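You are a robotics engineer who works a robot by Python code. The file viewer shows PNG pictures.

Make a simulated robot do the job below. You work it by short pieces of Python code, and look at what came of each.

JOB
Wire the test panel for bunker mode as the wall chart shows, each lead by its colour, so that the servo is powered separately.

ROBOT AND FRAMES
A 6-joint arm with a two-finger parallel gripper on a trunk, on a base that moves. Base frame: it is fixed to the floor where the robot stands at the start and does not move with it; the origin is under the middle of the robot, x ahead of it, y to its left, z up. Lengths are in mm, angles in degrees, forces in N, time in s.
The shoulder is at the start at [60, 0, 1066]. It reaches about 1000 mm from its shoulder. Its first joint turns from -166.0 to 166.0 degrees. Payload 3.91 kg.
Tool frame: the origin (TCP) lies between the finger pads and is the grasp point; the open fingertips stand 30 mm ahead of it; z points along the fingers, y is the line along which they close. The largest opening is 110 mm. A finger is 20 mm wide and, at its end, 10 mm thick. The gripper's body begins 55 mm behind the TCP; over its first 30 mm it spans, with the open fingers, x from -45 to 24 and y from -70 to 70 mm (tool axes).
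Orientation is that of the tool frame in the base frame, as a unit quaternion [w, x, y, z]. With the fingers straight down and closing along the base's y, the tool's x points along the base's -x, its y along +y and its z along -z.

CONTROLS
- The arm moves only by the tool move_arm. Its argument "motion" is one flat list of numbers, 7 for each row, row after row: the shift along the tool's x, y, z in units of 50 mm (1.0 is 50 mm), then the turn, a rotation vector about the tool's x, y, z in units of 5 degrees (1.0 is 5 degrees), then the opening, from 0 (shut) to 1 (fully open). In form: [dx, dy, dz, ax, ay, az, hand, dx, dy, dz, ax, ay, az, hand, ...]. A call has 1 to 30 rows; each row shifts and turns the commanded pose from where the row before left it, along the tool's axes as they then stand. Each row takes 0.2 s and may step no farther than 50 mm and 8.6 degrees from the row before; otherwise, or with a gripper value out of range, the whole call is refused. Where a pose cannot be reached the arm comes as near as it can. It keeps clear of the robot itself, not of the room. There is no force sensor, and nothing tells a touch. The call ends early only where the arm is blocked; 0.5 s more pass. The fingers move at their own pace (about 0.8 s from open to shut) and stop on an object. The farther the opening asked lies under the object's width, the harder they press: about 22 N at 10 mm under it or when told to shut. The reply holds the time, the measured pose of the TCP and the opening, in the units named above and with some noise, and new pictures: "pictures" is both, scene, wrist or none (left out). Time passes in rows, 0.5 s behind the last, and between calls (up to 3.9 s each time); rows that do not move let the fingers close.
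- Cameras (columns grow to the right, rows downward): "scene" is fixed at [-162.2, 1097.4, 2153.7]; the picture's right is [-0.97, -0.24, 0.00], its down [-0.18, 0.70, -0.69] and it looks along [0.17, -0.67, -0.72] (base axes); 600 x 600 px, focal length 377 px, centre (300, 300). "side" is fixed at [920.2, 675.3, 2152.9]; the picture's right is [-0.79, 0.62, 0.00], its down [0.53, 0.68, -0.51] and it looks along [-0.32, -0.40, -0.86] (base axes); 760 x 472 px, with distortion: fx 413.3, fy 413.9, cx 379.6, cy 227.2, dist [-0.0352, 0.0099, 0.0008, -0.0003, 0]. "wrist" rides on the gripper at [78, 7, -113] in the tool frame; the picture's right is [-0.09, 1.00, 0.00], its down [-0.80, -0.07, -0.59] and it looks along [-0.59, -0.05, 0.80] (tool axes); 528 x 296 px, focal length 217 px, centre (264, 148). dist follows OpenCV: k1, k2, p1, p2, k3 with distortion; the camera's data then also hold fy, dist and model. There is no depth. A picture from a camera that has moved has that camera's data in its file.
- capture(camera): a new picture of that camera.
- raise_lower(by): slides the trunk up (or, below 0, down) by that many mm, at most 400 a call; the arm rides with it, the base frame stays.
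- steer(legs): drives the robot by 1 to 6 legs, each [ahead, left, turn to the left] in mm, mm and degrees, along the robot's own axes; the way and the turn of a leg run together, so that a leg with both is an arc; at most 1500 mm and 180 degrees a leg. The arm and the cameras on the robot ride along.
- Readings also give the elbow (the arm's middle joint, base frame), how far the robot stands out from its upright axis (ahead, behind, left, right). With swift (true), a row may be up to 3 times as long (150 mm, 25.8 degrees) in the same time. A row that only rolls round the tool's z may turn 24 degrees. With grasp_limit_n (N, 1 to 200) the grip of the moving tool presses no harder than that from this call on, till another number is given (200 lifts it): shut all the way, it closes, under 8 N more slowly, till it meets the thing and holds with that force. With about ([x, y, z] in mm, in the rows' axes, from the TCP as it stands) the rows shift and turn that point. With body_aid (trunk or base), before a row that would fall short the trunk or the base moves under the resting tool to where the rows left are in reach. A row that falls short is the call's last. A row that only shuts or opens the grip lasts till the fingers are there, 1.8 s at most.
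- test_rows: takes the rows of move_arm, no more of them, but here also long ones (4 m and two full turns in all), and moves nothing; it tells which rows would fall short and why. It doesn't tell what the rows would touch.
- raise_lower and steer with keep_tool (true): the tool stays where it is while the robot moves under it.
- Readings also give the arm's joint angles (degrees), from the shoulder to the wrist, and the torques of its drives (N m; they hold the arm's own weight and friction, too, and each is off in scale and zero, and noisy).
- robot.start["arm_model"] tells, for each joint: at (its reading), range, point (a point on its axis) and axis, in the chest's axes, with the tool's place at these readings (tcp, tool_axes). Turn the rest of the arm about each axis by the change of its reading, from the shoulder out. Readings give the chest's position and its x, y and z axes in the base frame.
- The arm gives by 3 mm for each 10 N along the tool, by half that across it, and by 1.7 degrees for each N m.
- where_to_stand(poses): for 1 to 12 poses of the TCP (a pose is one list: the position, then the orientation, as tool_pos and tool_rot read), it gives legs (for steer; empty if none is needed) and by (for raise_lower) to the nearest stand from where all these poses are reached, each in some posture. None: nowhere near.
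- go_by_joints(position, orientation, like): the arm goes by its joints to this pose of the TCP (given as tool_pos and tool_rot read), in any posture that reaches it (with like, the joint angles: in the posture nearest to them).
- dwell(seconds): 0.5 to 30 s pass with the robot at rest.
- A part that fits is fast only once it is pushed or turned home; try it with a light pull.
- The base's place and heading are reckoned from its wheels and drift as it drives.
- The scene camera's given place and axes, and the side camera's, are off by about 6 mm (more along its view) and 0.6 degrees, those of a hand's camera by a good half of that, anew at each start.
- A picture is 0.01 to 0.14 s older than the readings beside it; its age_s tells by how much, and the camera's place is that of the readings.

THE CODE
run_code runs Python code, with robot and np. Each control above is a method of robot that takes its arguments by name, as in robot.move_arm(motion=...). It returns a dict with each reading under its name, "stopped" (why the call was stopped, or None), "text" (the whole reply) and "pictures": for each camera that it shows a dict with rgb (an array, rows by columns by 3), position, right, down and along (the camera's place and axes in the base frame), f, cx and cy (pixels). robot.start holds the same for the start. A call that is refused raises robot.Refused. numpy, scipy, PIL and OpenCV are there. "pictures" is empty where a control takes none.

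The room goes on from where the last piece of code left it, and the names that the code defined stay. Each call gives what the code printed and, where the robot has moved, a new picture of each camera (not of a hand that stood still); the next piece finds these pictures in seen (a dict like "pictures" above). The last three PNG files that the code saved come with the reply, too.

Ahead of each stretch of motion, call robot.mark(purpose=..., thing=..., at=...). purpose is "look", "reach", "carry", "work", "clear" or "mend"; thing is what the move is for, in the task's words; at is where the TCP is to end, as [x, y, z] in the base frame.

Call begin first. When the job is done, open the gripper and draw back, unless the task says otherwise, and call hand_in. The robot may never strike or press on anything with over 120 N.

Request:
begin()

```text
The code runs in /workdir/runs/start0.
time_s: 0.0
tool_pos: [417.4, -272.0, 1180.8]
tool_rot: [0.0, 0.0, 1.0, 0.001]
opening: 110.0
joint angles: [28.8, 19.2, 0.0, 79.2, 0.0, 81.6, -28.8]
joint torques: [1.1, -15.38, 0.54, -9.16, -1.05, 0.0, 0.2]
elbow: [144.0, -42.5, 1488.7]
trunk travel left (down, up): [-481.0, 59.0]
robot x, y, heading: [0.8, 0.3, 0.3]
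stands out: [496.0, 280.0, 280.0, 342.0]
chest position: [0.5, -1.0, 1065.3]
chest axes: [[1.0, 0.0, -0.0006], [0.0, 1.0, 0.0007], [0.0006, -0.0007, 1.0]]
at 0 s; pictures: scene, wrist, side
```

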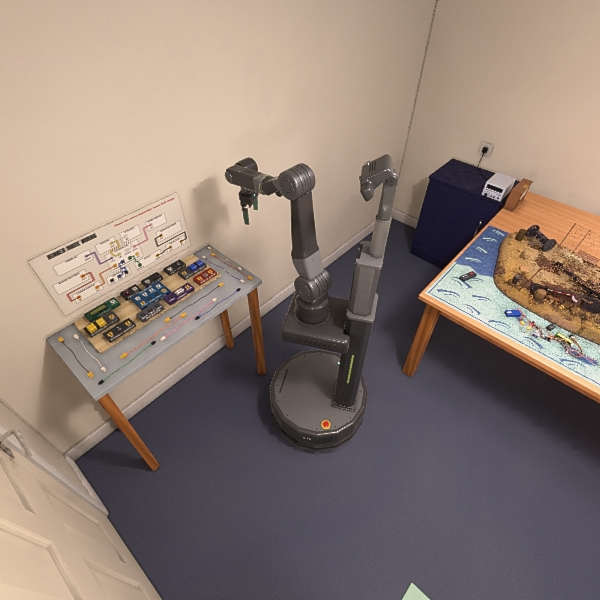

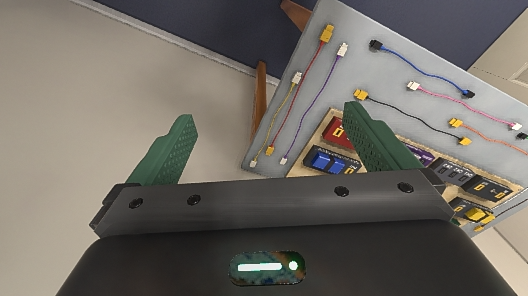

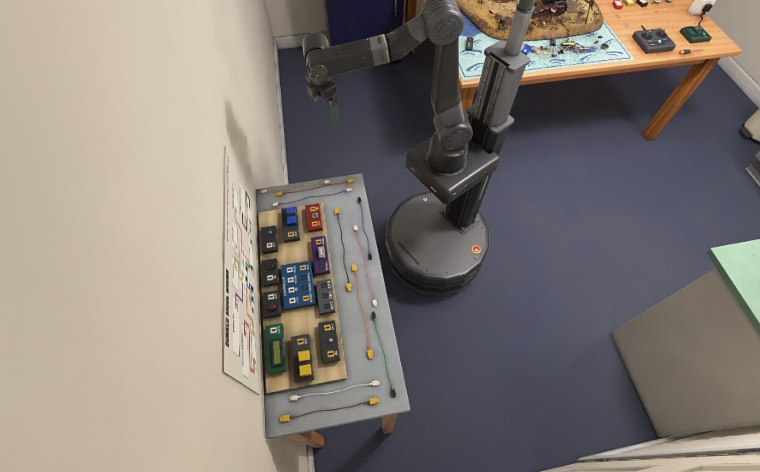

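```python
from PIL import Image
import cv2, os
s=robot.start
print({k:v for k,v in s.items() if k not in('pictures','text')})
for k,p in s['pictures'].items():
    print(k,{a:b for a,b in p.items() if a!='rgb'})
def crop(p,box,sc,name):
    im=Image.fromarray(p['rgb'] if isinstance(p,dict) else p).crop(box)
    im=im.resize((int(im.width*sc),int(im.height*sc)),Image.LANCZOS); im.save(name); return im
crop(s['pictures']['scene'],(10,170,290,420),4.5,'a.png')
crop(s['pictures']['side'],(200,130,430,450),4,'b.png')
crop(s['pictures']['wrist'],(220,0,528,250),4,'c.png')
```

```text
{'stopped': None, 'time_s': 0.0, 'tool_pos': [417.4, -272.0, 1180.8], 'tool_rot': [0.0, 0.0, 1.0, 0.001], 'opening': 110.0, 'joint angles': [28.8, 19.2, 0.0, 79.2, 0.0, 81.6, -28.8], 'joint torques': [1.1, -15.38, 0.54, -9.16, -1.05, 0.0, 0.2], 'elbow': [144.0, -42.5, 1488.7], 'trunk travel left (down, up)': [-481.0, 59.0], 'robot x, y, heading': [0.8, 0.3, 0.3], 'stands out': [496.0, 280.0, 280.0, 342.0], 'chest position': [0.5, -1.0, 1065.3], 'chest axes': [[1.0, 0.0, -0.0006], [0.0, 1.0, 0.0007], [0.0006, -0.0007, 1.0]], 'arm_model': {'at': [28.83, 19.21, 0.0, 79.18, 0.0, 81.61, -28.83], 'range': [[-164.0, 164.0], [-84.0, 118.0], [0.0, 0.0], [2.0, 152.0], [-164.0, 164.0], [-115.0, 115.0], [-172.0, 172.0]], 'point': [[59.5, 0.6, -179.8], [59.4, 0.7, 0.2], [96.5, -19.7, 122.0], [141.7, -44.4, 422.7], [235.2, -95.9, 356.6], [416.0, -269.8, 321.1], [416.0, -269.8, 251.1]], 'axis': [[0.0006, -0.0007, -1.0], [0.4822, 0.876, -0.0003], [0.0, 0.0, 0.0], [0.4822, 0.876, -0.0003], [0.8668, -0.4772, -0.1451], [0.4822, 0.876, -0.0004], [0.0005, -0.0007, -1.0]], 'slides': [False, False, False, False, False, False, False], 'tcp': [416.1, -269.9, 116.1], 'tool_axes': [[-1.0, 0.0, -0.0005], [0.0, 1.0, -0.0007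], [0.0005, -0.0007, -1.0]]}}
scene {'position': array([-162.2, 1097.4, 2153.7]), 'right': array([-0.97  , -0.2432,  0.    ]), 'down': array([-0.1756,  0.7002, -0.6921]), 'along': array([ 0.1683, -0.6713, -0.7218]), 'f': 377.0, 'cx': 300.0, 'cy': 300.0, 'age_s': 0.081}
wrist {'position': array([ 338.7, -265.4, 1294.5]), 'right': array([ 0.0866,  0.9962, -0.001 ]), 'down': array([ 0.8023, -0.0692,  0.5929]), 'along': array([ 0.5907, -0.0522, -0.8052]), 'f': 216.7, 'cx': 264.0, 'cy': 148.0, 'age_s': 0.089}
side {'position': array([ 920.2,  675.3, 2152.9]), 'right': array([-0.7864,  0.6177,  0.    ]), 'down': array([ 0.5305,  0.6754, -0.5122]), 'along': array([-0.3164, -0.4028, -0.8588]), 'f': 413.3, 'cx': 379.6, 'cy': 227.2, 'fy': 413.9, 'dist': array([-0.0352,  0.0099,  0.0008, -0.0003,  0.    ]), 'model': 'radial', 'age_s': 0.072}
at 0 s; pictures: a.png, b.png, c.png
```

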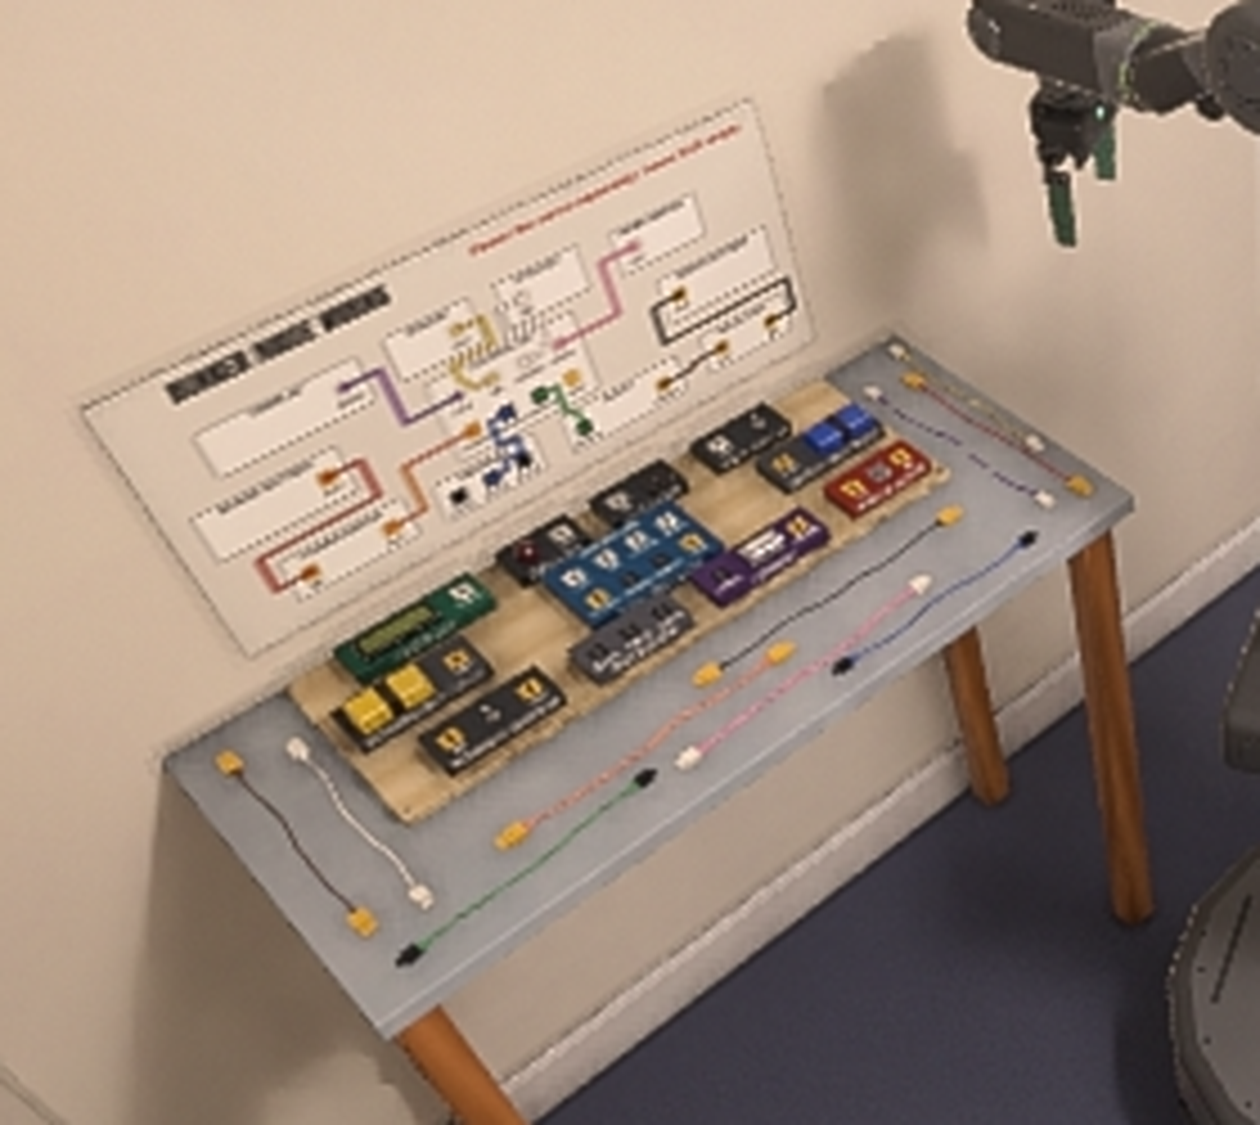

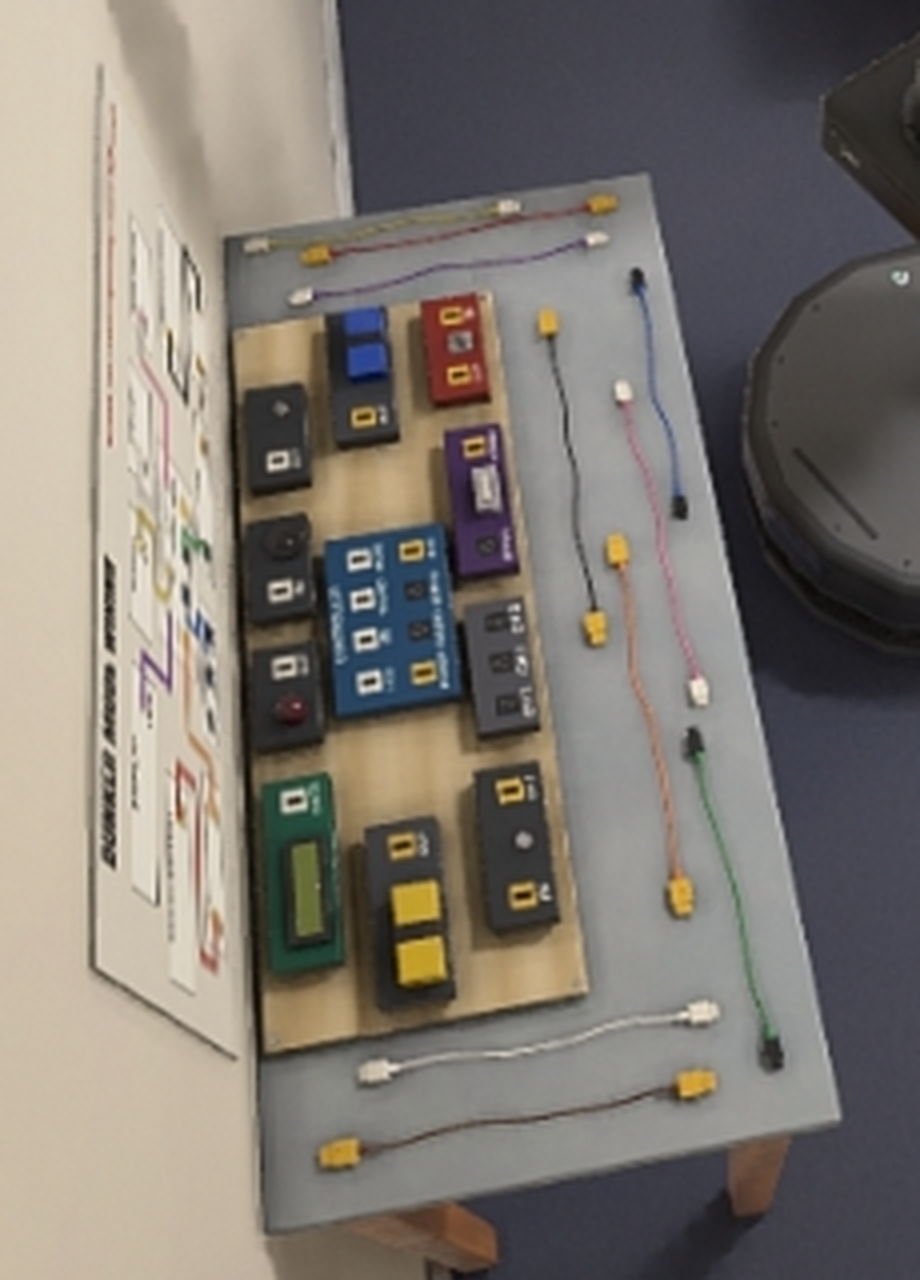

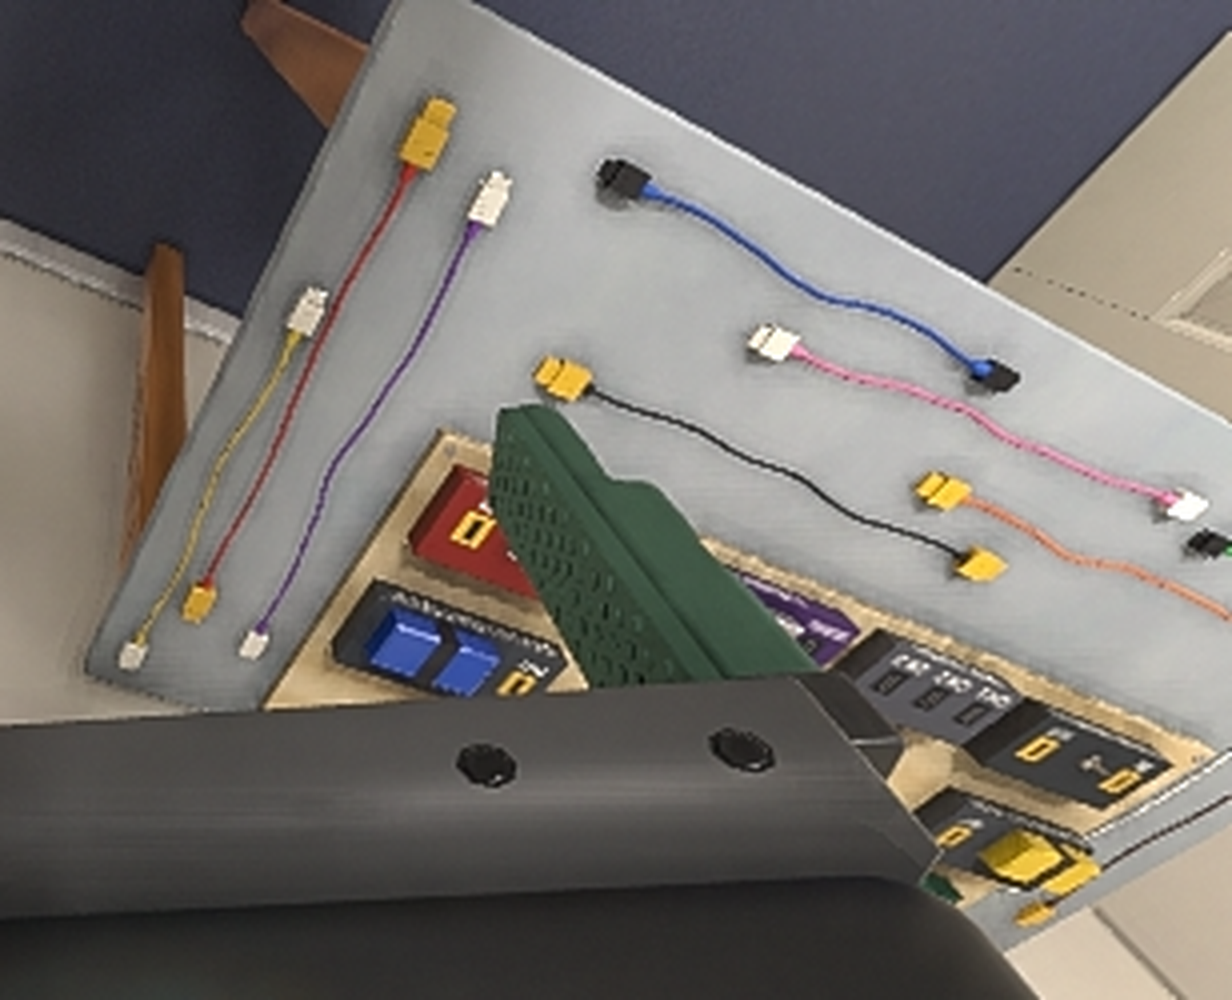

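```python
from scipy.spatial.transform import Rotation as Rot
def cap(cam,n=8):
    ps=[robot.capture(camera=cam)['pictures'][cam] for i in range(n)]
    p=dict(ps[-1]); p['rgb']=np.mean([q['rgb'].astype(float) for q in ps],0).round().astype(np.uint8)
    for k in('position','right','down','along'): p[k]=np.mean([q[k] for q in ps],0)
    return p
def ray(p,uv):
    x=(uv[0]-p['cx'])/p['f']; y=(uv[1]-p['cy'])/p.get('fy',p['f'])
    if 'dist' in p:
        x,y=cv2.undistortPoints(np.array([[[x,y]]],float),np.eye(3),np.array(p['dist'],float))[0,0]
    d=np.array(p['along'])+x*np.array(p['right'])+y*np.array(p['down'])
    return np.array(p['position'],float),d/np.linalg.norm(d)
def proj(p,X):
    X=np.atleast_2d(X).astype(float)-p['position']
    c=np.stack([X@p['right'],X@p['down'],X@p['along']],1)
    x=c[:,0]/c[:,2];y=c[:,1]/c[:,2]
    if 'dist' in p:
        k1,k2,p1,p2,k3=p['dist'];r2=x*x+y*y;g=1+k1*r2+k2*r2*r2+k3*r2**3
        x,y=x*g+2*p1*x*y+p2*(r2+2*x*x),y*g+p1*(r2+2*y*y)+2*p2*x*y
    return np.stack([p['cx']+p['f']*x,p['cy']+p.get('fy',p['f'])*y],1)
def onz(p,uv,z):
    o,d=ray(p,uv); return o+d*(z-o[2])/d[2]
def tri(obs):
    A=np.zeros((3,3));b=np.zeros(3);rs=[ray(p,uv) for p,uv in obs]
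    for o,d in rs:
        M=np.eye(3)-np.outer(d,d);A+=M;b+=M@o
    X=np.linalg.solve(A,b)
    return X,[float(np.linalg.norm(np.cross(X-o,d))) for o,d in rs]
SC0=cap('scene',12);SD0=cap('side',12);W0=cap('wrist',12)
np.set_printoptions(precision=1,suppress=True)
sc=lambda x,y:(10+x/4.5,170+y/4.5); sd=lambda x,y:(200+x/4,130+y/4); wr=lambda x,y:(220+x/4,y/4)
print('far R',tri([(SC0,sc(895,327)),(SD0,sd(224,238)),(W0,wr(86,668))]))
print('near R',tri([(SC0,sc(1133,499)),(SD0,sd(648,174))]))
print('near L',tri([(SC0,sc(381,1022)),(SD0,sd(840,1118))]))
print('far L',tri([(SC0,sc(161,755)),(SD0,sd(266,1232))]))
print('board near R',tri([(SC0,sc(950,473)),(SD0,sd(492,291)),(W0,wr(443,430))]))
print('board near L',tri([(SC0,sc(405,820)),(SD0,sd(585,994))]))
print('chart TL',tri([(SC0,sc(80,405)),(SD0,sd(92,966))]))
print('chart TR',tri([(SC0,sc(750,97)),(SD0,sd(101,65))]))
print('chart BL',tri([(SC0,sc(251,657)),(SD0,sd(236,1057))]))
print('black plug',tri([(SC0,sc(949,515)),(SD0,sd(548,323)),(W0,wr(563,379))]))
print('purple plug',tri([(SC0,sc(1044,497)),(SD0,sd(597,239)),(W0,wr(491,199))]))
crop(SC0,(20,180,200,330),7,'a.png')
crop(SD0,(250,190,360,400),6,'b.png')
```

```text
far R (array([ 711.6, -358.6,  880.2]), [19.236124955159973, 12.918660048671335, 11.027539297352499])
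near R (array([ 350.4, -163.5,  876.8]), [5.593498833913189, 5.593498833913053])
near L (array([754.8, 601.1, 889.6]), [7.410106014999482, 7.410106014999217])
far L (array([1110.3,  415.7,  904.8]), [8.439461558509986, 8.439461558510413])
board near R (array([ 551.2, -142.9,  883.9]), [8.613900607024915, 8.798473640430085, 3.426526759353604])
board near L (array([848. , 423.1, 901.5]), [7.528776423697625, 7.528776423697465])
chart TL (array([1064. ,  320.1, 1257.6]), [9.205426003189078, 9.20542600318891])
chart TR (array([ 765.1, -261.7, 1244.3]), [12.055875166068178, 12.055875166068299])
chart BL (array([1064.8,  317.9,  947.6]), [7.655533742114913, 7.655533742114945])
black plug (array([529.5, -84.1, 879.8]), [8.461593085483592, 8.884168241723954, 3.071841365176839])
purple plug (array([ 438.9, -132.1,  883.2]), [8.549177016220492, 9.683715778969521, 2.7625176925449186])
at 0 s; pictures: a.png, b.png
```

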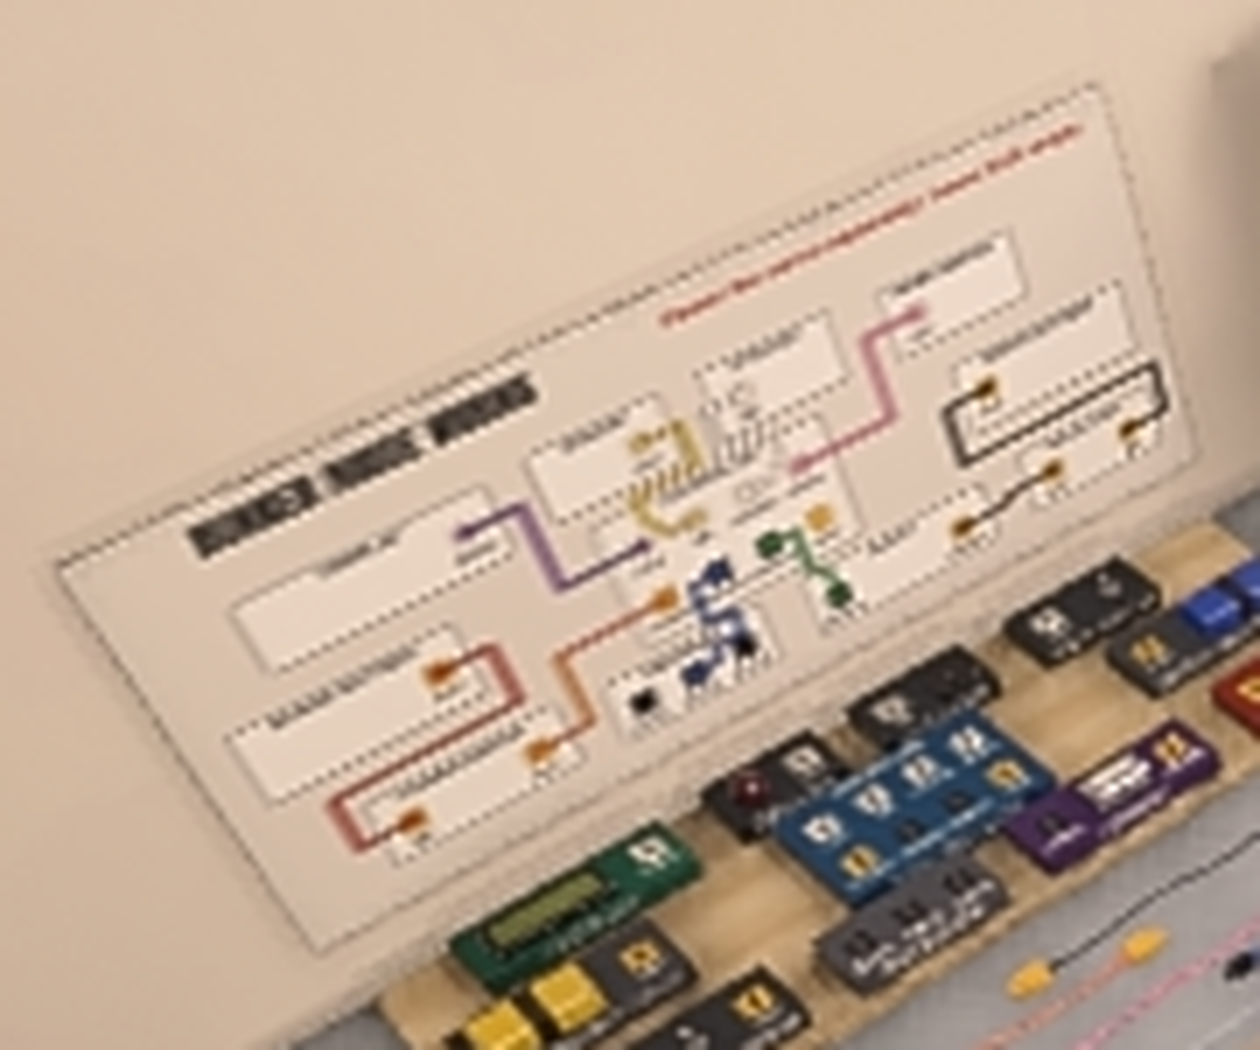

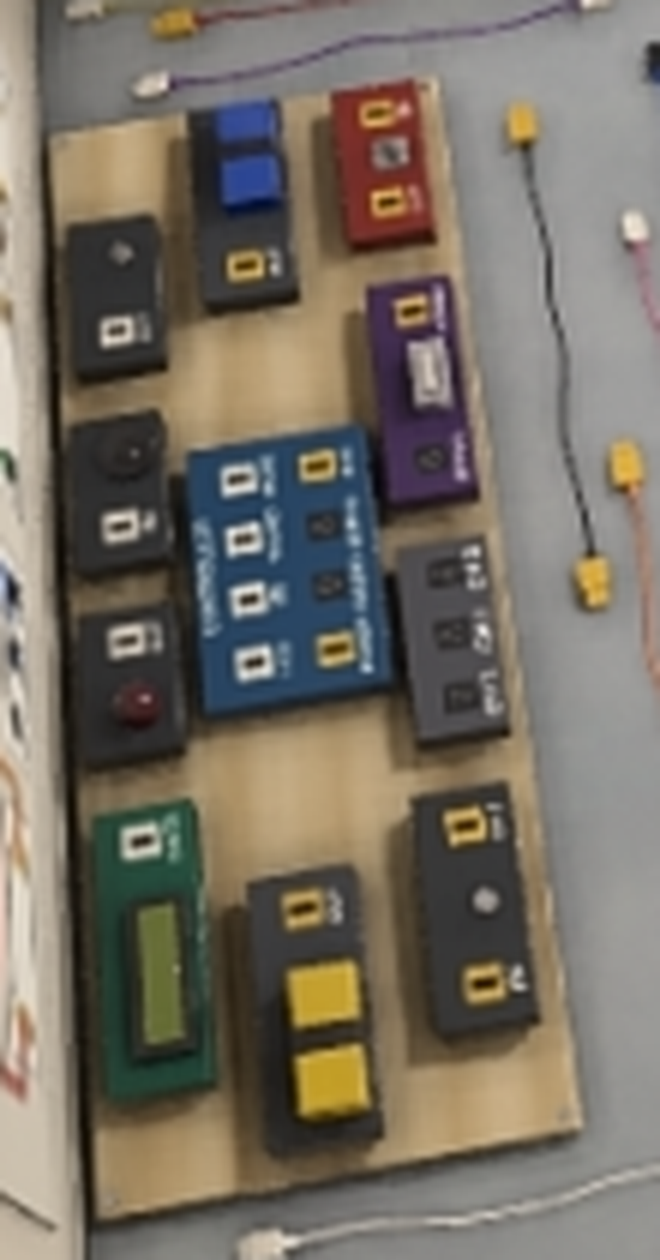

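```python
import time
AM=robot.start['arm_model']
IDX=[0,1,3,4,5,6]
Q0=np.array(AM['at'])[IDX];AX=np.array(AM['axis'])[IDX];AX/=np.linalg.norm(AX,axis=1)[:,None];PT=np.array(AM['point'])[IDX];RG=np.array(AM['range'])[IDX]
TA=np.array(AM['tool_axes']).T;TP=np.array(AM['tcp'])
def rv(a,ang):
    K=np.array([[0,-a[2],a[1]],[a[2],0,-a[0]],[-a[1],a[0],0]]);return np.eye(3)+np.sin(ang)*K+(1-np.cos(ang))*K@K
def fk(q,full=False):
    R=np.eye(3);t=np.zeros(3);pts=[];axs=[]
    for i in range(6):
        pts.append(R@PT[i]+t);axs.append(R@AX[i])
        Ri=rv(AX[i],np.radians(q[i]-Q0[i]));t=R@(PT[i]-Ri@PT[i])+t;R=R@Ri
    if full:return R@TP+t,R@TA,np.array(pts),np.array(axs)
    return R@TP+t,R@TA
def ik(p,R,q,it=60):
    q=np.array(q,float)
    for k in range(it):
        pp,RR,pts,axs=fk(q,True)
        e=np.r_[(p-pp)/300,Rot.from_matrix(R@RR.T).as_rotvec()]
        if np.linalg.norm(e)<2e-4:return q,True
        J=np.vstack([np.cross(axs,pp-pts).T/300,axs.T])
        dq=J.T@np.linalg.solve(J@J.T+1e-4*np.eye(6),e)
        dq*=min(1,0.4/np.abs(dq).max());q=q+np.degrees(dq)
    return q,False
def ik_all(p,R):
    out=[]
    w=p-205*R[:,2];j1=-np.degrees(np.arctan2(w[1],w[0]-60))
    for j4,j5 in((0,60),(90,60),(-90,60),(0,-60),(90,-60),(-90,-60)):
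        for j6 in(-120,0,120):
            q,ok=ik(p,R,[j1,30,80,j4,j5,j6],40)
            q=(q+180)%360-180
            if ok and (q>=RG[:,0]).all() and (q<=RG[:,1]).all() and not any(np.abs(q-o).max()<2 for o in out):out.append(q)
    return out
print(fk([0,0,90,0,0,0],True))
# table frame estimate
a=np.radians(-27.9);U=np.array([np.cos(a),np.sin(a),0]);V=np.array([-np.sin(a),np.cos(a),0]);Z=np.array([0,0,1.])
def uvz(X):return np.array([X@U,X@V,X[2]])
for nm,xy in dict(yel=[(257,244),(509,207)],red=[(317,255),(602,204)],pur=[(301,296),(597,239)],blk=[(548,323),(596,628)],blue=[(637,280),(680,507)],pink=[(624,392),(698,690)],org=[(617,550),(681,896)],grn=[(695,742),(771,1051)],wht=[(376,1072),(701,1012)],brn=[(340,1154),(696,1083)]).items():
    P=[uvz(onz(SD0,sd(*c),885)) for c in xy];print(nm,P,np.linalg.norm(P[0]-P[1]).round())
s2=lambda x,y:(250+x/6,190+y/6)
for nm,c in dict(disp=(141,842),led=(127,640),buz=(121,526),sens=(117,331),c1=(254,664),c2=(249,600),c3=(244,540),c4=(239,481),cy1=(336,650),ck1=(328,585),ck2=(323,524),cy2=(317,466),bb=(302,909),bs_in=(485,984),bs_out=(466,826),r1=(460,697),r2=(452,634),r3=(445,574),pk=(430,459),py=(412,312),ro=(387,202),ri=(377,114),sb=(245,265)).items():
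    print(nm,uvz(onz(SD0,s2(*c),915)))
```

```text
(array([574.2, -64.1, 380.5]), array([[ 0.,  0.,  1.],
       [-0.,  1., -0.],
       [-1., -0.,  0.]]), array([[  59.5,    0.6, -179.8],
       [  59.4,    0.7,    0.2],
       [   9.1,    1. ,  430.1],
       [ 124.4,    1. ,  380.2],
       [ 369.2,  -64.1,  380.4],
       [ 439.2,  -64.1,  380.4]]), array([[ 0., -0., -1.],
       [ 0.,  1., -0.],
       [ 0.,  1., -0.],
       [ 1., -0.,  0.],
       [ 0.,  1., -0.],
       [ 1., -0.,  0.]]))
yel [array([763.4,  49. , 885. ]), array([523.8,  48.6, 885. ])] 240.0
red [array([708.1,  72. , 885. ]), array([435.7,  61. , 885. ])] 273.0
pur [array([725.3, 116.1, 885. ]), array([446.3, 101. , 885. ])] 279.0
blk [array([503.7, 186.6, 885. ]), array([502.5, 490.5, 885. ])] 304.0
blue [array([416.2, 154.1, 885. ]), array([416. , 393.2, 885. ])] 239.0
pink [array([446.1, 271.5, 885. ]), array([429.1, 558.1, 885. ])] 287.0
org [array([475.1, 423.7, 885. ]), array([469.9, 717.3, 885. ])] 294.0
grn [array([438.9, 600.4, 885. ]), array([424.3, 838.3, 885. ])] 238.0
wht [array([707.1, 802.2, 885. ]), array([469.5, 802.7, 885. ])] 238.0
brn [array([736.4, 852.3, 885. ]), array([481.4, 850. , 885. ])] 255.0
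disp [748.9 602.7 915. ]
led [750.7 492.1 915. ]
buz [750.8 425.5 915. ]
sens [747.6 304.1 915. ]
c1 [685.2 517.3 915. ]
c2 [685.2 480.8 915. ]
c3 [685.4 445.5 915. ]
c4 [685.7 410.  915. ]
cy1 [641.9 517.2 915. ]
ck1 [642.9 479.7 915. ]
ck2 [642.4 443.7 915. ]
cy2 [642.7 408.5 915. ]
bb [671.1 651.1 915. ]
bs_in [585.3 704.  915. ]
bs_out [585.2 623.4 915. ]
r1 [580.4 554.5 915. ]
r2 [580.6 519.1 915. ]
r3 [580.4 484.4 915. ]
pk [581.  415.3 915. ]
py [581.2 321.7 915. ]
ro [588. 246. 915.]
ri [587.9 183.6 915. ]
sb [672.9 273.8 915. ]
at 0 s; pictures: none, as the robot has not moved
```

```python
def rect(p,O,ex,ey,w,h,s,interp=cv2.INTER_CUBIC):
    xs,ys=np.meshgrid(np.arange(int(w*s))/s,np.arange(int(h*s))/s)
    X=np.array(O)+xs[...,None]*ex+ys[...,None]*ey
    uv=proj(p,X.reshape(-1,3)).reshape(xs.shape+(2,)).astype(np.float32)
    return cv2.remap(p['rgb'],uv[...,0]-0.5,uv[...,1]-0.5,interp)
Image.fromarray(rect(SC0,795*U+820*V+1290*Z,-V,-Z,740,380,2)).save('a.png')
crop(SD0,(220,0,420,472),3,'b.png')
crop(SC0,(200,140,400,460),4,'c.png')
for c in[(283,100),(288,170),(313,460)]:print(uvz(onz(SD0,c,0)))
for c in[(70,462),(200,360),(240,330),(380,230)]:print(uvz(onz(SC0,c,0)))
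```

```text
[  782.6 -1453.2     0. ]
[ 787.7 -778.1    0. ]
[788.8 928.1   0. ]
[ 841.2 1156.2    0. ]
[852.9 242.3   0. ]
[ 847.8 -119.     0. ]
[  776.1 -1850.7     0. ]
at 0 s; pictures: a.png, b.png, c.png
```

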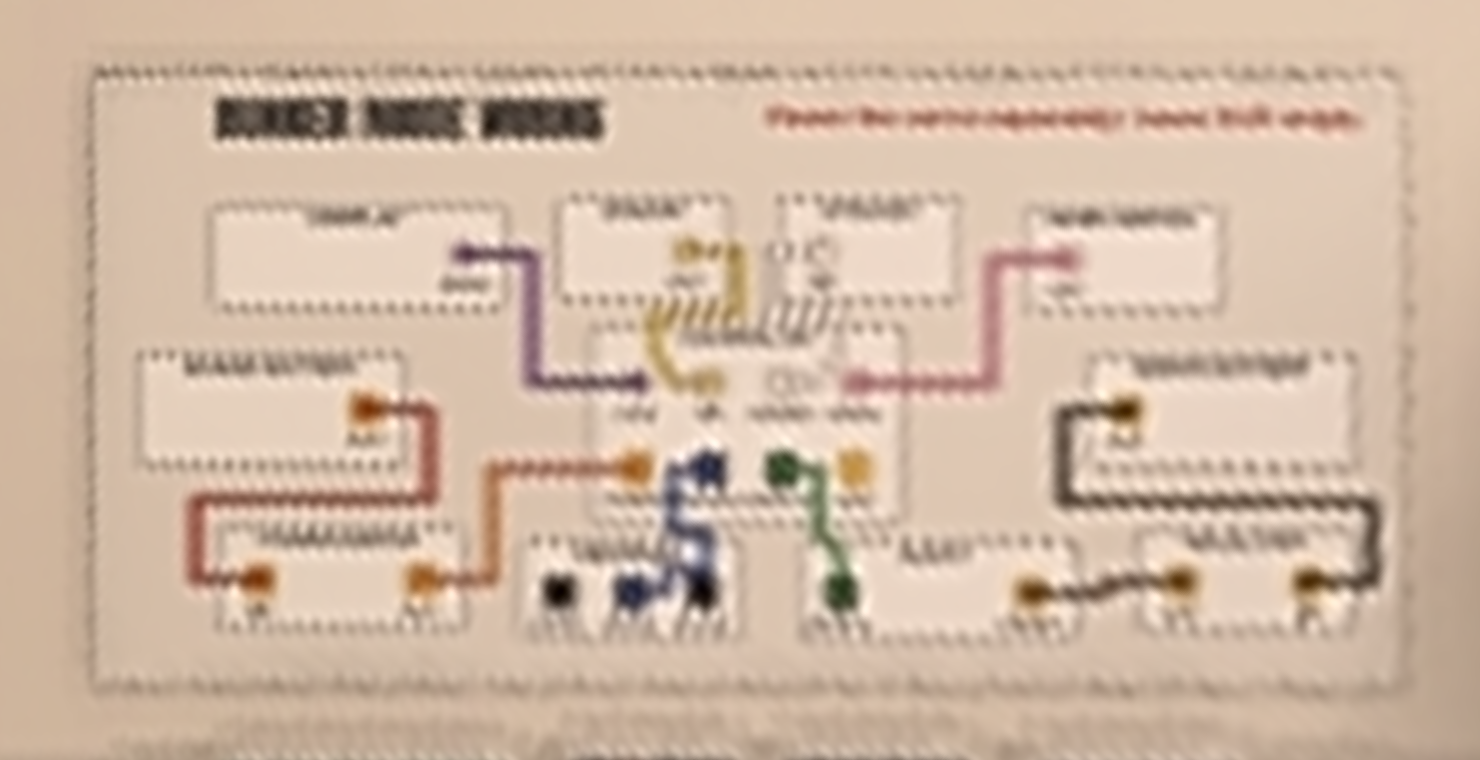

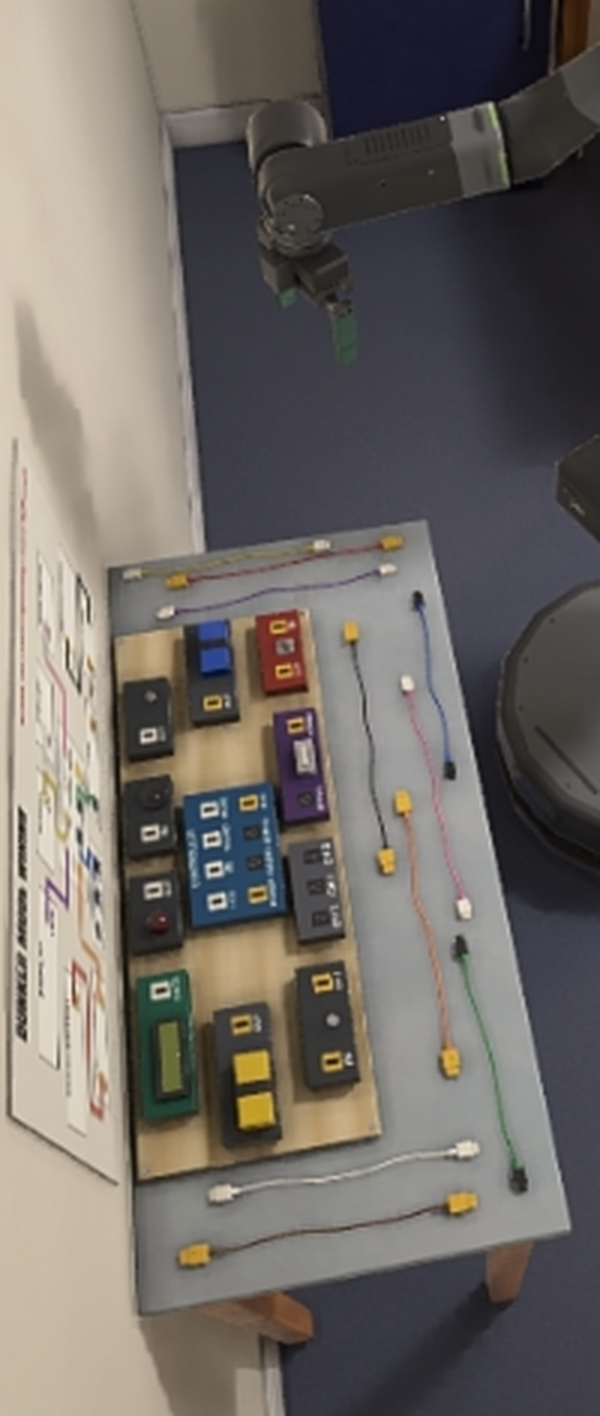

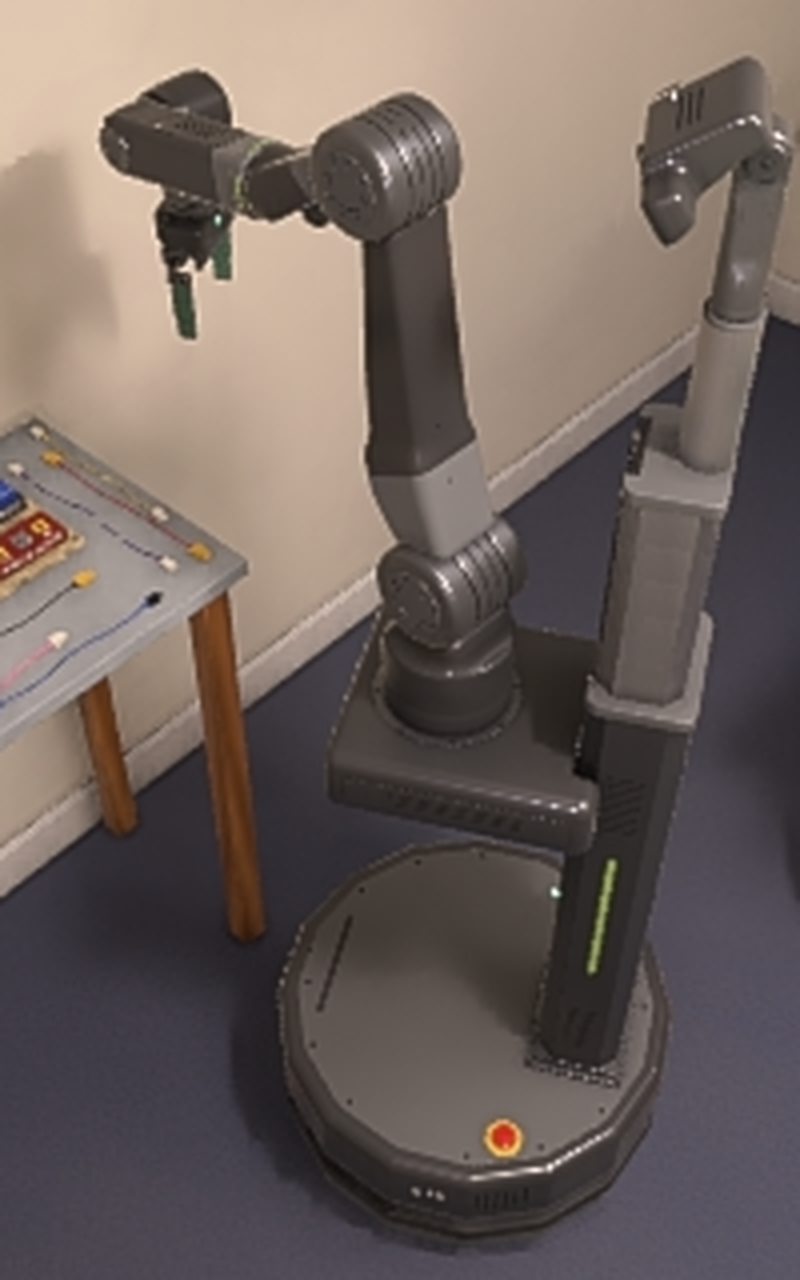

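```python
def graspR(a,n,th):
    a=np.array(a,float);n=np.array(n,float);t=np.radians(th)
    z=-n*np.cos(t)+a*np.sin(t);x=n*np.sin(t)+a*np.cos(t)
    return np.stack([x,np.cross(z,x),z],1)
E=np.eye(3)
picks=[((763,49),E[0]),((524,49),-E[0]),((708,72),E[0]),((436,61),-E[0]),((725,116),E[0]),((446,101),-E[0]),((504,187),-E[1]),((502,490),E[1]),((416,154),-E[1]),((416,393),E[1]),((446,271),-E[1]),((429,558),E[1]),((475,424),-E[1]),((470,717),E[1]),((439,600),-E[1]),((424,838),E[1]),((707,802),E[0]),((470,803),-E[0]),((736,852),E[0]),((481,850),-E[0]),((500,450),-E[0]),((480,600),-E[0]),((480,300),-E[0])]
socks=[(749,603),(748,304),(750,450),(585,704),(588,184),(581,450)]
def margin(p,R):
    s=ik_all(p,R)
    if not s:return -1,None
    m=[np.min(np.minimum(q-RG[:,0],RG[:,1]-q)[[1,2,4]]) for q in s];i=int(np.argmax(m));return round(m[i]),s[i]
for ur,zc in((30,1066),(70,1066),(70,1120),(70,960)):
  for th in(45,60):
    o=np.array([ur,450,zc]);r=[]
    for (u,v),a_ in picks:
        R=graspR(a_,E[2],th);r.append(margin(np.array([u,v,885])-22*R[:,2]-o,R)[0])
    r2=[]
    for u,v in socks:
        for sg in(1,-1):
            R=graspR(-E[2],sg*E[1],th);r2.append(margin(np.array([u,v,935])-22*R[:,2]-o,R)[0])
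    print(ur,zc,th,r,r2)
```

```text
30 1066 45 [51, 10, 58, 23, 59, 24, 59, 53, 47, 50, 47, 45, 54, 54, 47, 56, 60, 21, 54, 17, 23, 23, 25] [22, 46, 46, 22, 36, 35, 24, 60, 60, 23, 48, 48]
30 1066 60 [51, -1, 56, 9, 57, 10, 55, 45, 47, 42, 49, 47, 42, 54, 34, 53, 57, 6, 53, 2, 7, 8, 10] [30, 49, 49, 31, 42, 42, 36, 65, 65, 35, 57, 57]
70 1066 45 [56, 16, 61, 28, 62, 29, 53, 52, 42, 45, 41, 39, 48, 48, 47, 51, 63, 26, 58, 22, 28, 28, 30] [26, 50, 49, 26, 39, 39, 26, 62, 63, 25, 50, 50]
70 1066 60 [54, 2, 58, 14, 59, 15, 53, 42, 41, 39, 43, 41, 43, 48, 36, 48, 59, 12, 56, 8, 13, 13, 15] [35, 54, 54, 35, 46, 46, 39, 65, 67, 37, 55, 55]
70 1120 45 [51, 20, 55, 32, 56, 33, 54, 53, 43, 47, 43, 41, 50, 49, 48, 52, 57, 30, 52, 26, 33, 33, 35] [29, 53, 53, 30, 43, 43, 31, 65, 66, 29, 52, 52]
70 1120 60 [48, 4, 52, 18, 53, 18, 55, 45, 43, 43, 45, 44, 46, 50, 40, 50, 53, 15, 49, 11, 17, 17, 20] [39, 57, 57, 40, 51, 51, 44, 65, 66, 43, 60, 60]
70 960 45 [63, 8, 68, 18, 70, 19, 53, 46, 43, 39, 42, 40, 45, 48, 35, 51, 70, 16, 65, 13, 16, 16, 18] [17, 42, 41, 18, 31, 31, 16, 55, 56, 15, 39, 39]
70 960 60 [62, -1, 69, 7, 71, 6, 52, 39, 40, 34, 42, 40, 36, 47, 25, 47, 71, 4, 64, 1, 2, 3, 5] [24, 43, 43, 25, 35, 35, 27, 59, 60, 26, 46, 46]
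at 0 s; pictures: none, as the robot has not moved
```

```python
P=70*U+450*V;t=np.radians(-27.9)
Vm=np.array([[np.sin(t),-(1-np.cos(t))],[1-np.cos(t),np.sin(t)]])/t
al=np.linalg.solve(Vm,P[:2]);print(al)
robot.mark(purpose='reach',thing='test panel',at=list((P+417*U-272*V+1181*Z).round()))
r=robot.steer(legs=[[float(al[0]),float(al[1]),-27.9]]);print(r['text'])
```

```text
[178.2 424. ]
time_s: 2.9
tool_pos: [506.4, -79.6, 1180.9]
tool_rot: [-0.001, 0.25, 0.968, 0.002]
opening: 110.0
joint angles: [28.8, 19.2, 0.0, 79.2, 0.0, 81.7, -28.8]
joint torques: [1.23, -15.22, 0.76, -9.4, -0.98, 0.02, 0.22]
elbow: [375.0, 252.5, 1488.8]
trunk travel left (down, up): [-481.0, 59.0]
robot x, y, heading: [274.1, 359.2, -28.9]
stands out: [496.0, 280.0, 280.0, 342.0]
chest position: [274.2, 358.1, 1065.5]
chest axes: [[0.8754, -0.4834, -0.0004], [0.4834, 0.8754, 0.001], [-0.0001, -0.0011, 1.0]]
at 3 s; pictures: scene, wrist, side
```

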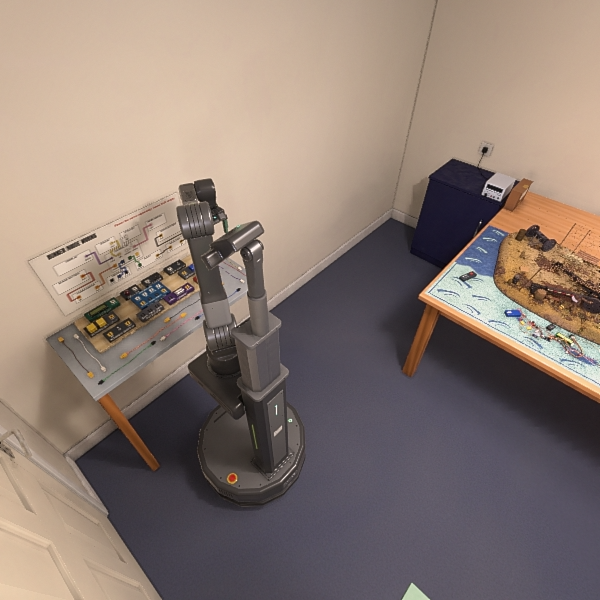

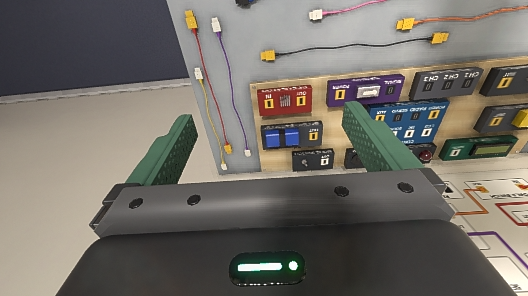

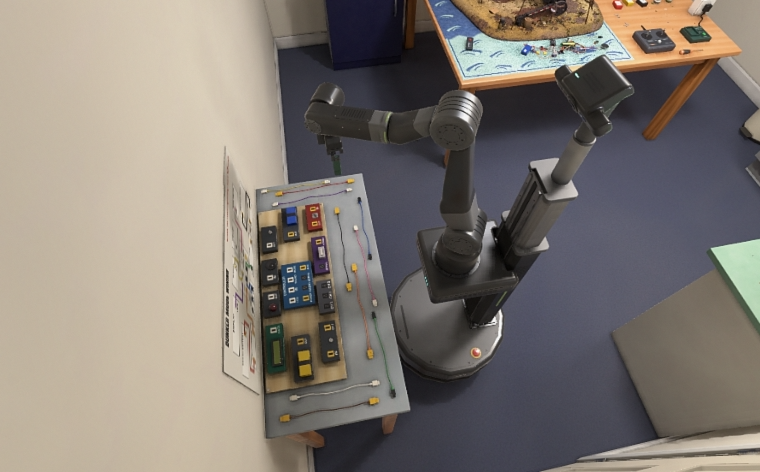

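```python
r=robot.capture(camera='wrist');print(r['text']);print(r.keys())
rs=[robot.capture(camera='wrist') for i in range(12)]
np.set_printoptions(precision=4,suppress=True)
print(np.array([x['pictures']['wrist']['position'] for x in rs]).std(0),np.array([x['pictures']['wrist']['along'] for x in rs]).std(0))
if 'tool_pos' in r:
    print(np.array([x['tool_pos'] for x in rs]));print(np.array([x['tool_rot'] for x in rs]))
print(np.array([x['pictures']['wrist']['rgb'] for x in rs]).astype(float).std(0).mean())
W1=cap('wrist',12)
im=crop(W1,(170,0,528,260),4,'a.png').rotate(180);im.save('a.png')
```

```text
taken
dict_keys(['stopped', 'text', 'taken', 'pictures'])
[0. 0. 0.] [0. 0. 0.]
6.190400311308112
at 3 s; pictures: a.png
```

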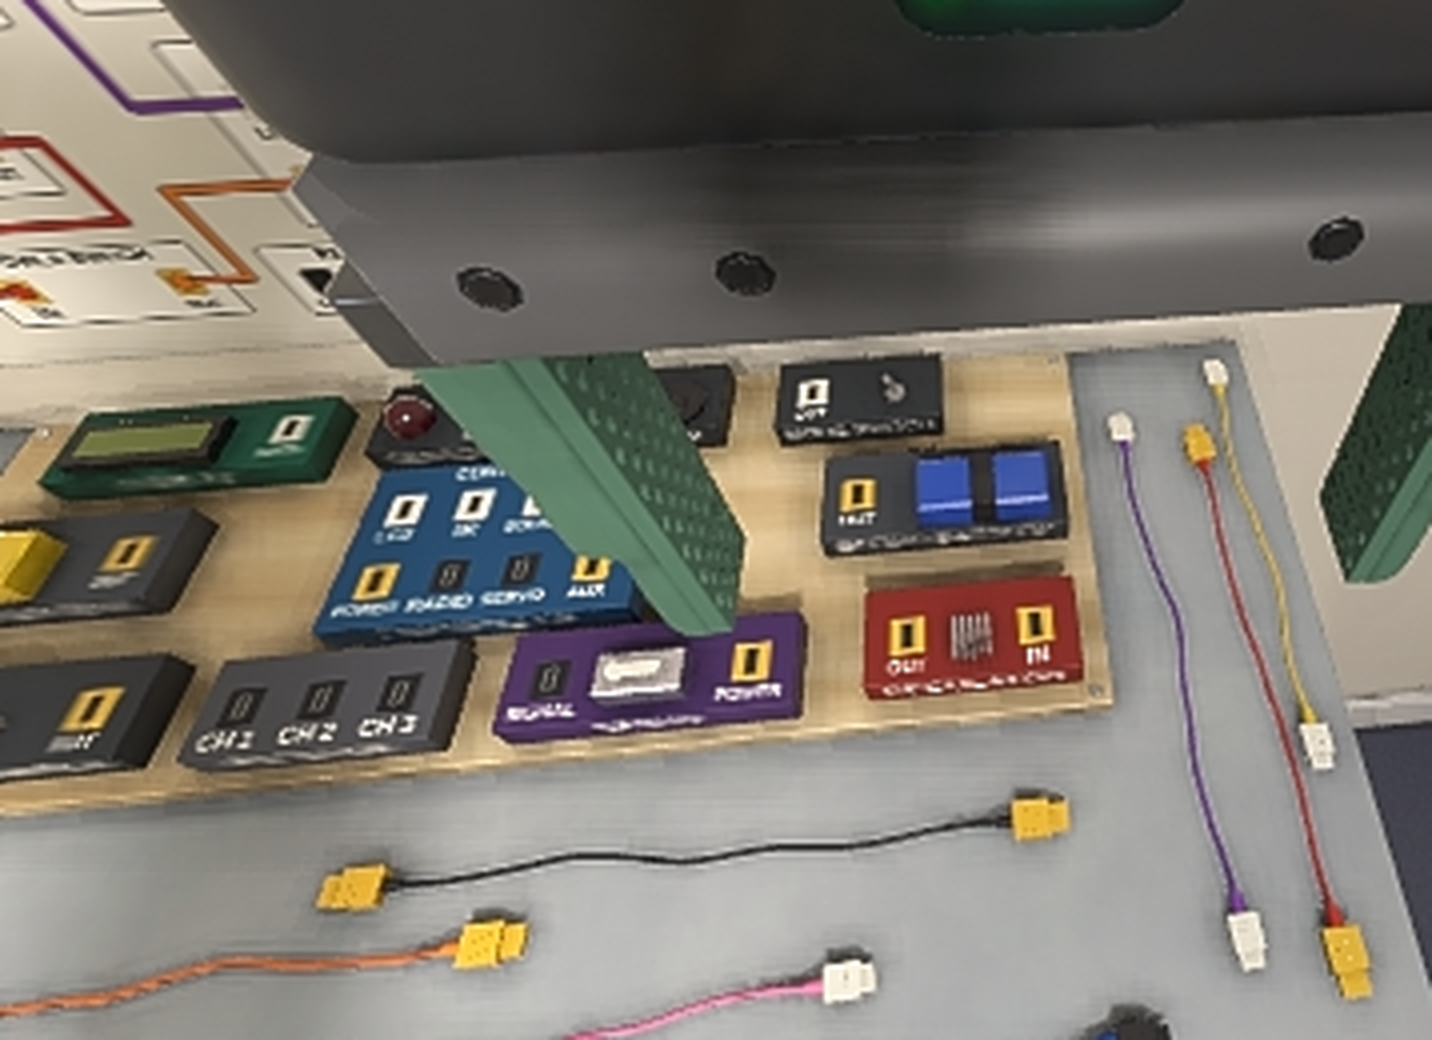

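```python
from scipy.spatial.transform import Slerp
from scipy.interpolate import CubicSpline,PchipInterpolator
np.set_printoptions(precision=2,suppress=True,linewidth=160)
def q2R(q):return Rot.from_quat([q[1],q[2],q[3],q[0]]).as_matrix()
def R2q(R):q=Rot.from_matrix(R).as_quat();return [float(q[3]),float(q[0]),float(q[1]),float(q[2])]
# work frame T: u toward the wall, v to the left, z up (a pure turn of the base frame)
B=np.stack([U,V,Z],1)
def toT(p):
    q=dict(p)
    for k in('position','right','down','along'):q[k]=B.T@np.array(p[k],float)
    return q
class S:pass
st=S();st.p=B.T@np.array([506.4,-79.6,1180.9]);st.R=B.T@q2R([-0.001,0.25,0.968,0.002]);st.h=1.0
st.q=np.array([28.8,19.2,79.2,0,81.7,-28.8]);st.cp=B.T@np.array([274.2,358.1,1065.5]);st.cR=B.T@np.array([[0.8754,-0.4834,-0.0004],[0.4834,0.8754,0.001],[-0.0001,-0.0011,1.0]]).T
LOG=[]
def ang(Ra,Rb):return np.degrees(np.linalg.norm(Rot.from_matrix(Ra.T@Rb).as_rotvec()))
def upd(r):
    st.mp=B.T@np.array(r['tool_pos']);st.mR=B.T@q2R(r['tool_rot']);st.op=r['opening']
    st.q=np.array(r['joint angles'])[IDX];st.tq=np.array(r['joint torques'])[IDX];st.cp=B.T@np.array(r['chest position']);st.cR=B.T@np.array(r['chest axes']).T
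    st.r=r;LOG.append(dict(p=st.p.copy(),R=st.R.copy(),mp=st.mp,mR=st.mR,q=st.q,tq=st.tq,op=st.op,cp=st.cp,cR=st.cR,t=r['time_s']))
    print('t',r['time_s'],'p',st.mp,'err',st.mp-st.p,'rot err',np.degrees(Rot.from_matrix(st.mR@st.R.T).as_rotvec()),'op',st.op,'q',st.q,'tq',st.tq,'chest',st.cp,'STOP' if r['stopped'] else '',r['stopped'] or '')
def plan(wps,vmax=42,wmax=7.5,start=None):
    """wps: list of (p,R,h); one flowing path through them"""
    p0,R0,h0=start or (st.p,st.R,st.h)
    Ps=[p0]+[np.array(w[0],float) for w in wps];Rs=[R0]+[w[1] for w in wps];Hs=[h0]+[w[2] for w in wps]
    d=[max(np.linalg.norm(Ps[i+1]-Ps[i])/vmax,ang(Rs[i],Rs[i+1])/wmax,0.05) for i in range(len(wps))]
    T=np.r_[0,np.cumsum(d)];sp=PchipInterpolator(T,np.array(Ps)) if len(wps)>1 else (lambda t:Ps[0]+np.outer(t/T[-1],Ps[1]-Ps[0]))
    sl=Slerp(T,Rot.from_matrix(Rs));n=max(1,int(np.ceil(T[-1])))
    while True:
        w=np.ones(n)
        if n>=4:w[0]=0.6;w[-1]=0.45;w[-2]=0.85
        t=np.minimum(np.cumsum(w)/w.sum()*T[-1],T[-1]);PP=sp(t);RR=sl(t).as_matrix();HH=np.interp(t,T,Hs)
        out=list(zip(PP,RR,HH));pr=[(p0,R0,h0)]+out
        if all(np.linalg.norm(pr[i+1][0]-pr[i][0])<=min(49,vmax*1.15) and ang(pr[i][1],pr[i+1][1])<=min(8.4,wmax*1.12) for i in range(n)):return out
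        n+=1
def rows(path,p=None,R=None):
    p=st.p if p is None else p;R=st.R if R is None else R;m=[]
    for pp,RR,h in path:
        m+=list(R.T@(pp-p)/50)+list(np.degrees(Rot.from_matrix(R.T@RR).as_rotvec())/5)+[float(np.clip(h,0,1))];p,R=pp,RR
    return [float(x) for x in m]
def simq(path,q=None):
    q=st.q if q is None else q;Q=[]
    for p,R,h in path:
        q,ok=ik(st.cR.T@(p-st.cp),st.cR.T@R,q);Q.append(q if ok else q*np.nan)
        if not ok:break
    return np.array(Q)
def chk(path,q=None):
    Q=simq(path,q);q0=st.q if q is None else q
    print('rows',len(path),'qmin',Q.min(0).round(),'qmax',Q.max(0).round(),'end',Q[-1].round(),'maxstep',np.abs(np.diff(np.vstack([q0,Q]),axis=0)).max().round(),'OK' if ((Q>RG[:,0]+1)&(Q<RG[:,1]-1)).all() else 'LIMIT')
    return Q
def run(path,**kw):
    for i in range(0,len(path),30):
        ch=path[i:i+30];r=robot.move_arm(motion=rows(ch),**kw)
        st.p,st.R,st.h=ch[-1];upd(r)
        if r['stopped']:print(r['text']);return r
    return r
def mark(purpose,thing,p):robot.mark(purpose=purpose,thing=thing,at=[float(x) for x in (B@np.array(p,float)).round(1)])
VIEWS={}
def look(name,n=10):
    p=toT(cap('wrist',n));p['log']=LOG[-1] if LOG else None;VIEWS[name]=p;return p
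VIEWS['W1']=toT(W1);VIEWS['W1']['log']=dict(p=st.p,R=st.R,mp=st.p,mR=st.R,q=st.q,cp=st.cp,cR=st.cR)
def Ry(d):return Rot.from_euler('y',d,degrees=True).as_matrix()
def Rz(d):return Rot.from_euler('z',d,degrees=True).as_matrix()
def Rx(d):return Rot.from_euler('x',d,degrees=True).as_matrix()
DOWN=np.diag([-1.,1,-1]);CAM=np.array([78,7,-113.])
R=Ry(-47)@DOWN;p=np.array([525,440,1175])-R@CAM;print(p,R)
path=plan([(p,R,1)]);chk(path)
print(robot.test_rows(motion=rows(path))['text'])
mark('look','wall chart',p);r=run(path);print(r['text'])
v=look('chart',16);crop(v,(0,0,528,230),3,'a.png').rotate(180).save('a.png')
```

```text
[ 660.84  433.   1154.98] [[-0.68  0.    0.73]
 [ 0.    1.    0.  ]
 [-0.73  0.   -0.68]]
rows 8 qmin [ -9.  12.  81. -22.  15. -27.] qmax [ 26.  18. 103.   6.  78.  26.] end [ -9.  16. 103. -22.  15.  26.] maxstep 13.0 OK
every row is in reach
t 5.0 p [ 661.05  434.65 1153.5 ] err [ 0.21  1.65 -1.48] rot err [-0.47 -0.01 -0.07] op 110.0 q [ -8.7  16.2 103.4 -23.6  14.9  28. ] tq [  0.99 -13.13  -8.59  -0.99  -0.77   0.28] chest [  72.85  446.04 1065.4 ]  
time_s: 5.0
tool_pos: [787.6, 74.8, 1153.5]
tool_rot: [0.386, 0.22, 0.89, -0.1]
opening: 110.0
joint angles: [-8.7, 16.2, 0.0, 103.4, -23.6, 14.9, 28.0]
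joint torques: [0.99, -13.13, 0.57, -8.59, -0.99, -0.77, 0.28]
elbow: [393.2, 304.2, 1494.5]
joints allow a turn about the tool's z of: [140.0, -200.0]
trunk travel left (down, up): [-481.0, 59.0]
robot x, y, heading: [274.1, 359.3, -28.9]
stands out: [618.0, 280.0, 280.0, 280.0]
chest position: [273.1, 360.1, 1065.4]
chest axes: [[0.8755, -0.4833, -0.0005], [0.4833, 0.8755, 0.0], [0.0005, -0.0002, 1.0]]
at 5 s; pictures: scene, wrist, side, a.png
```

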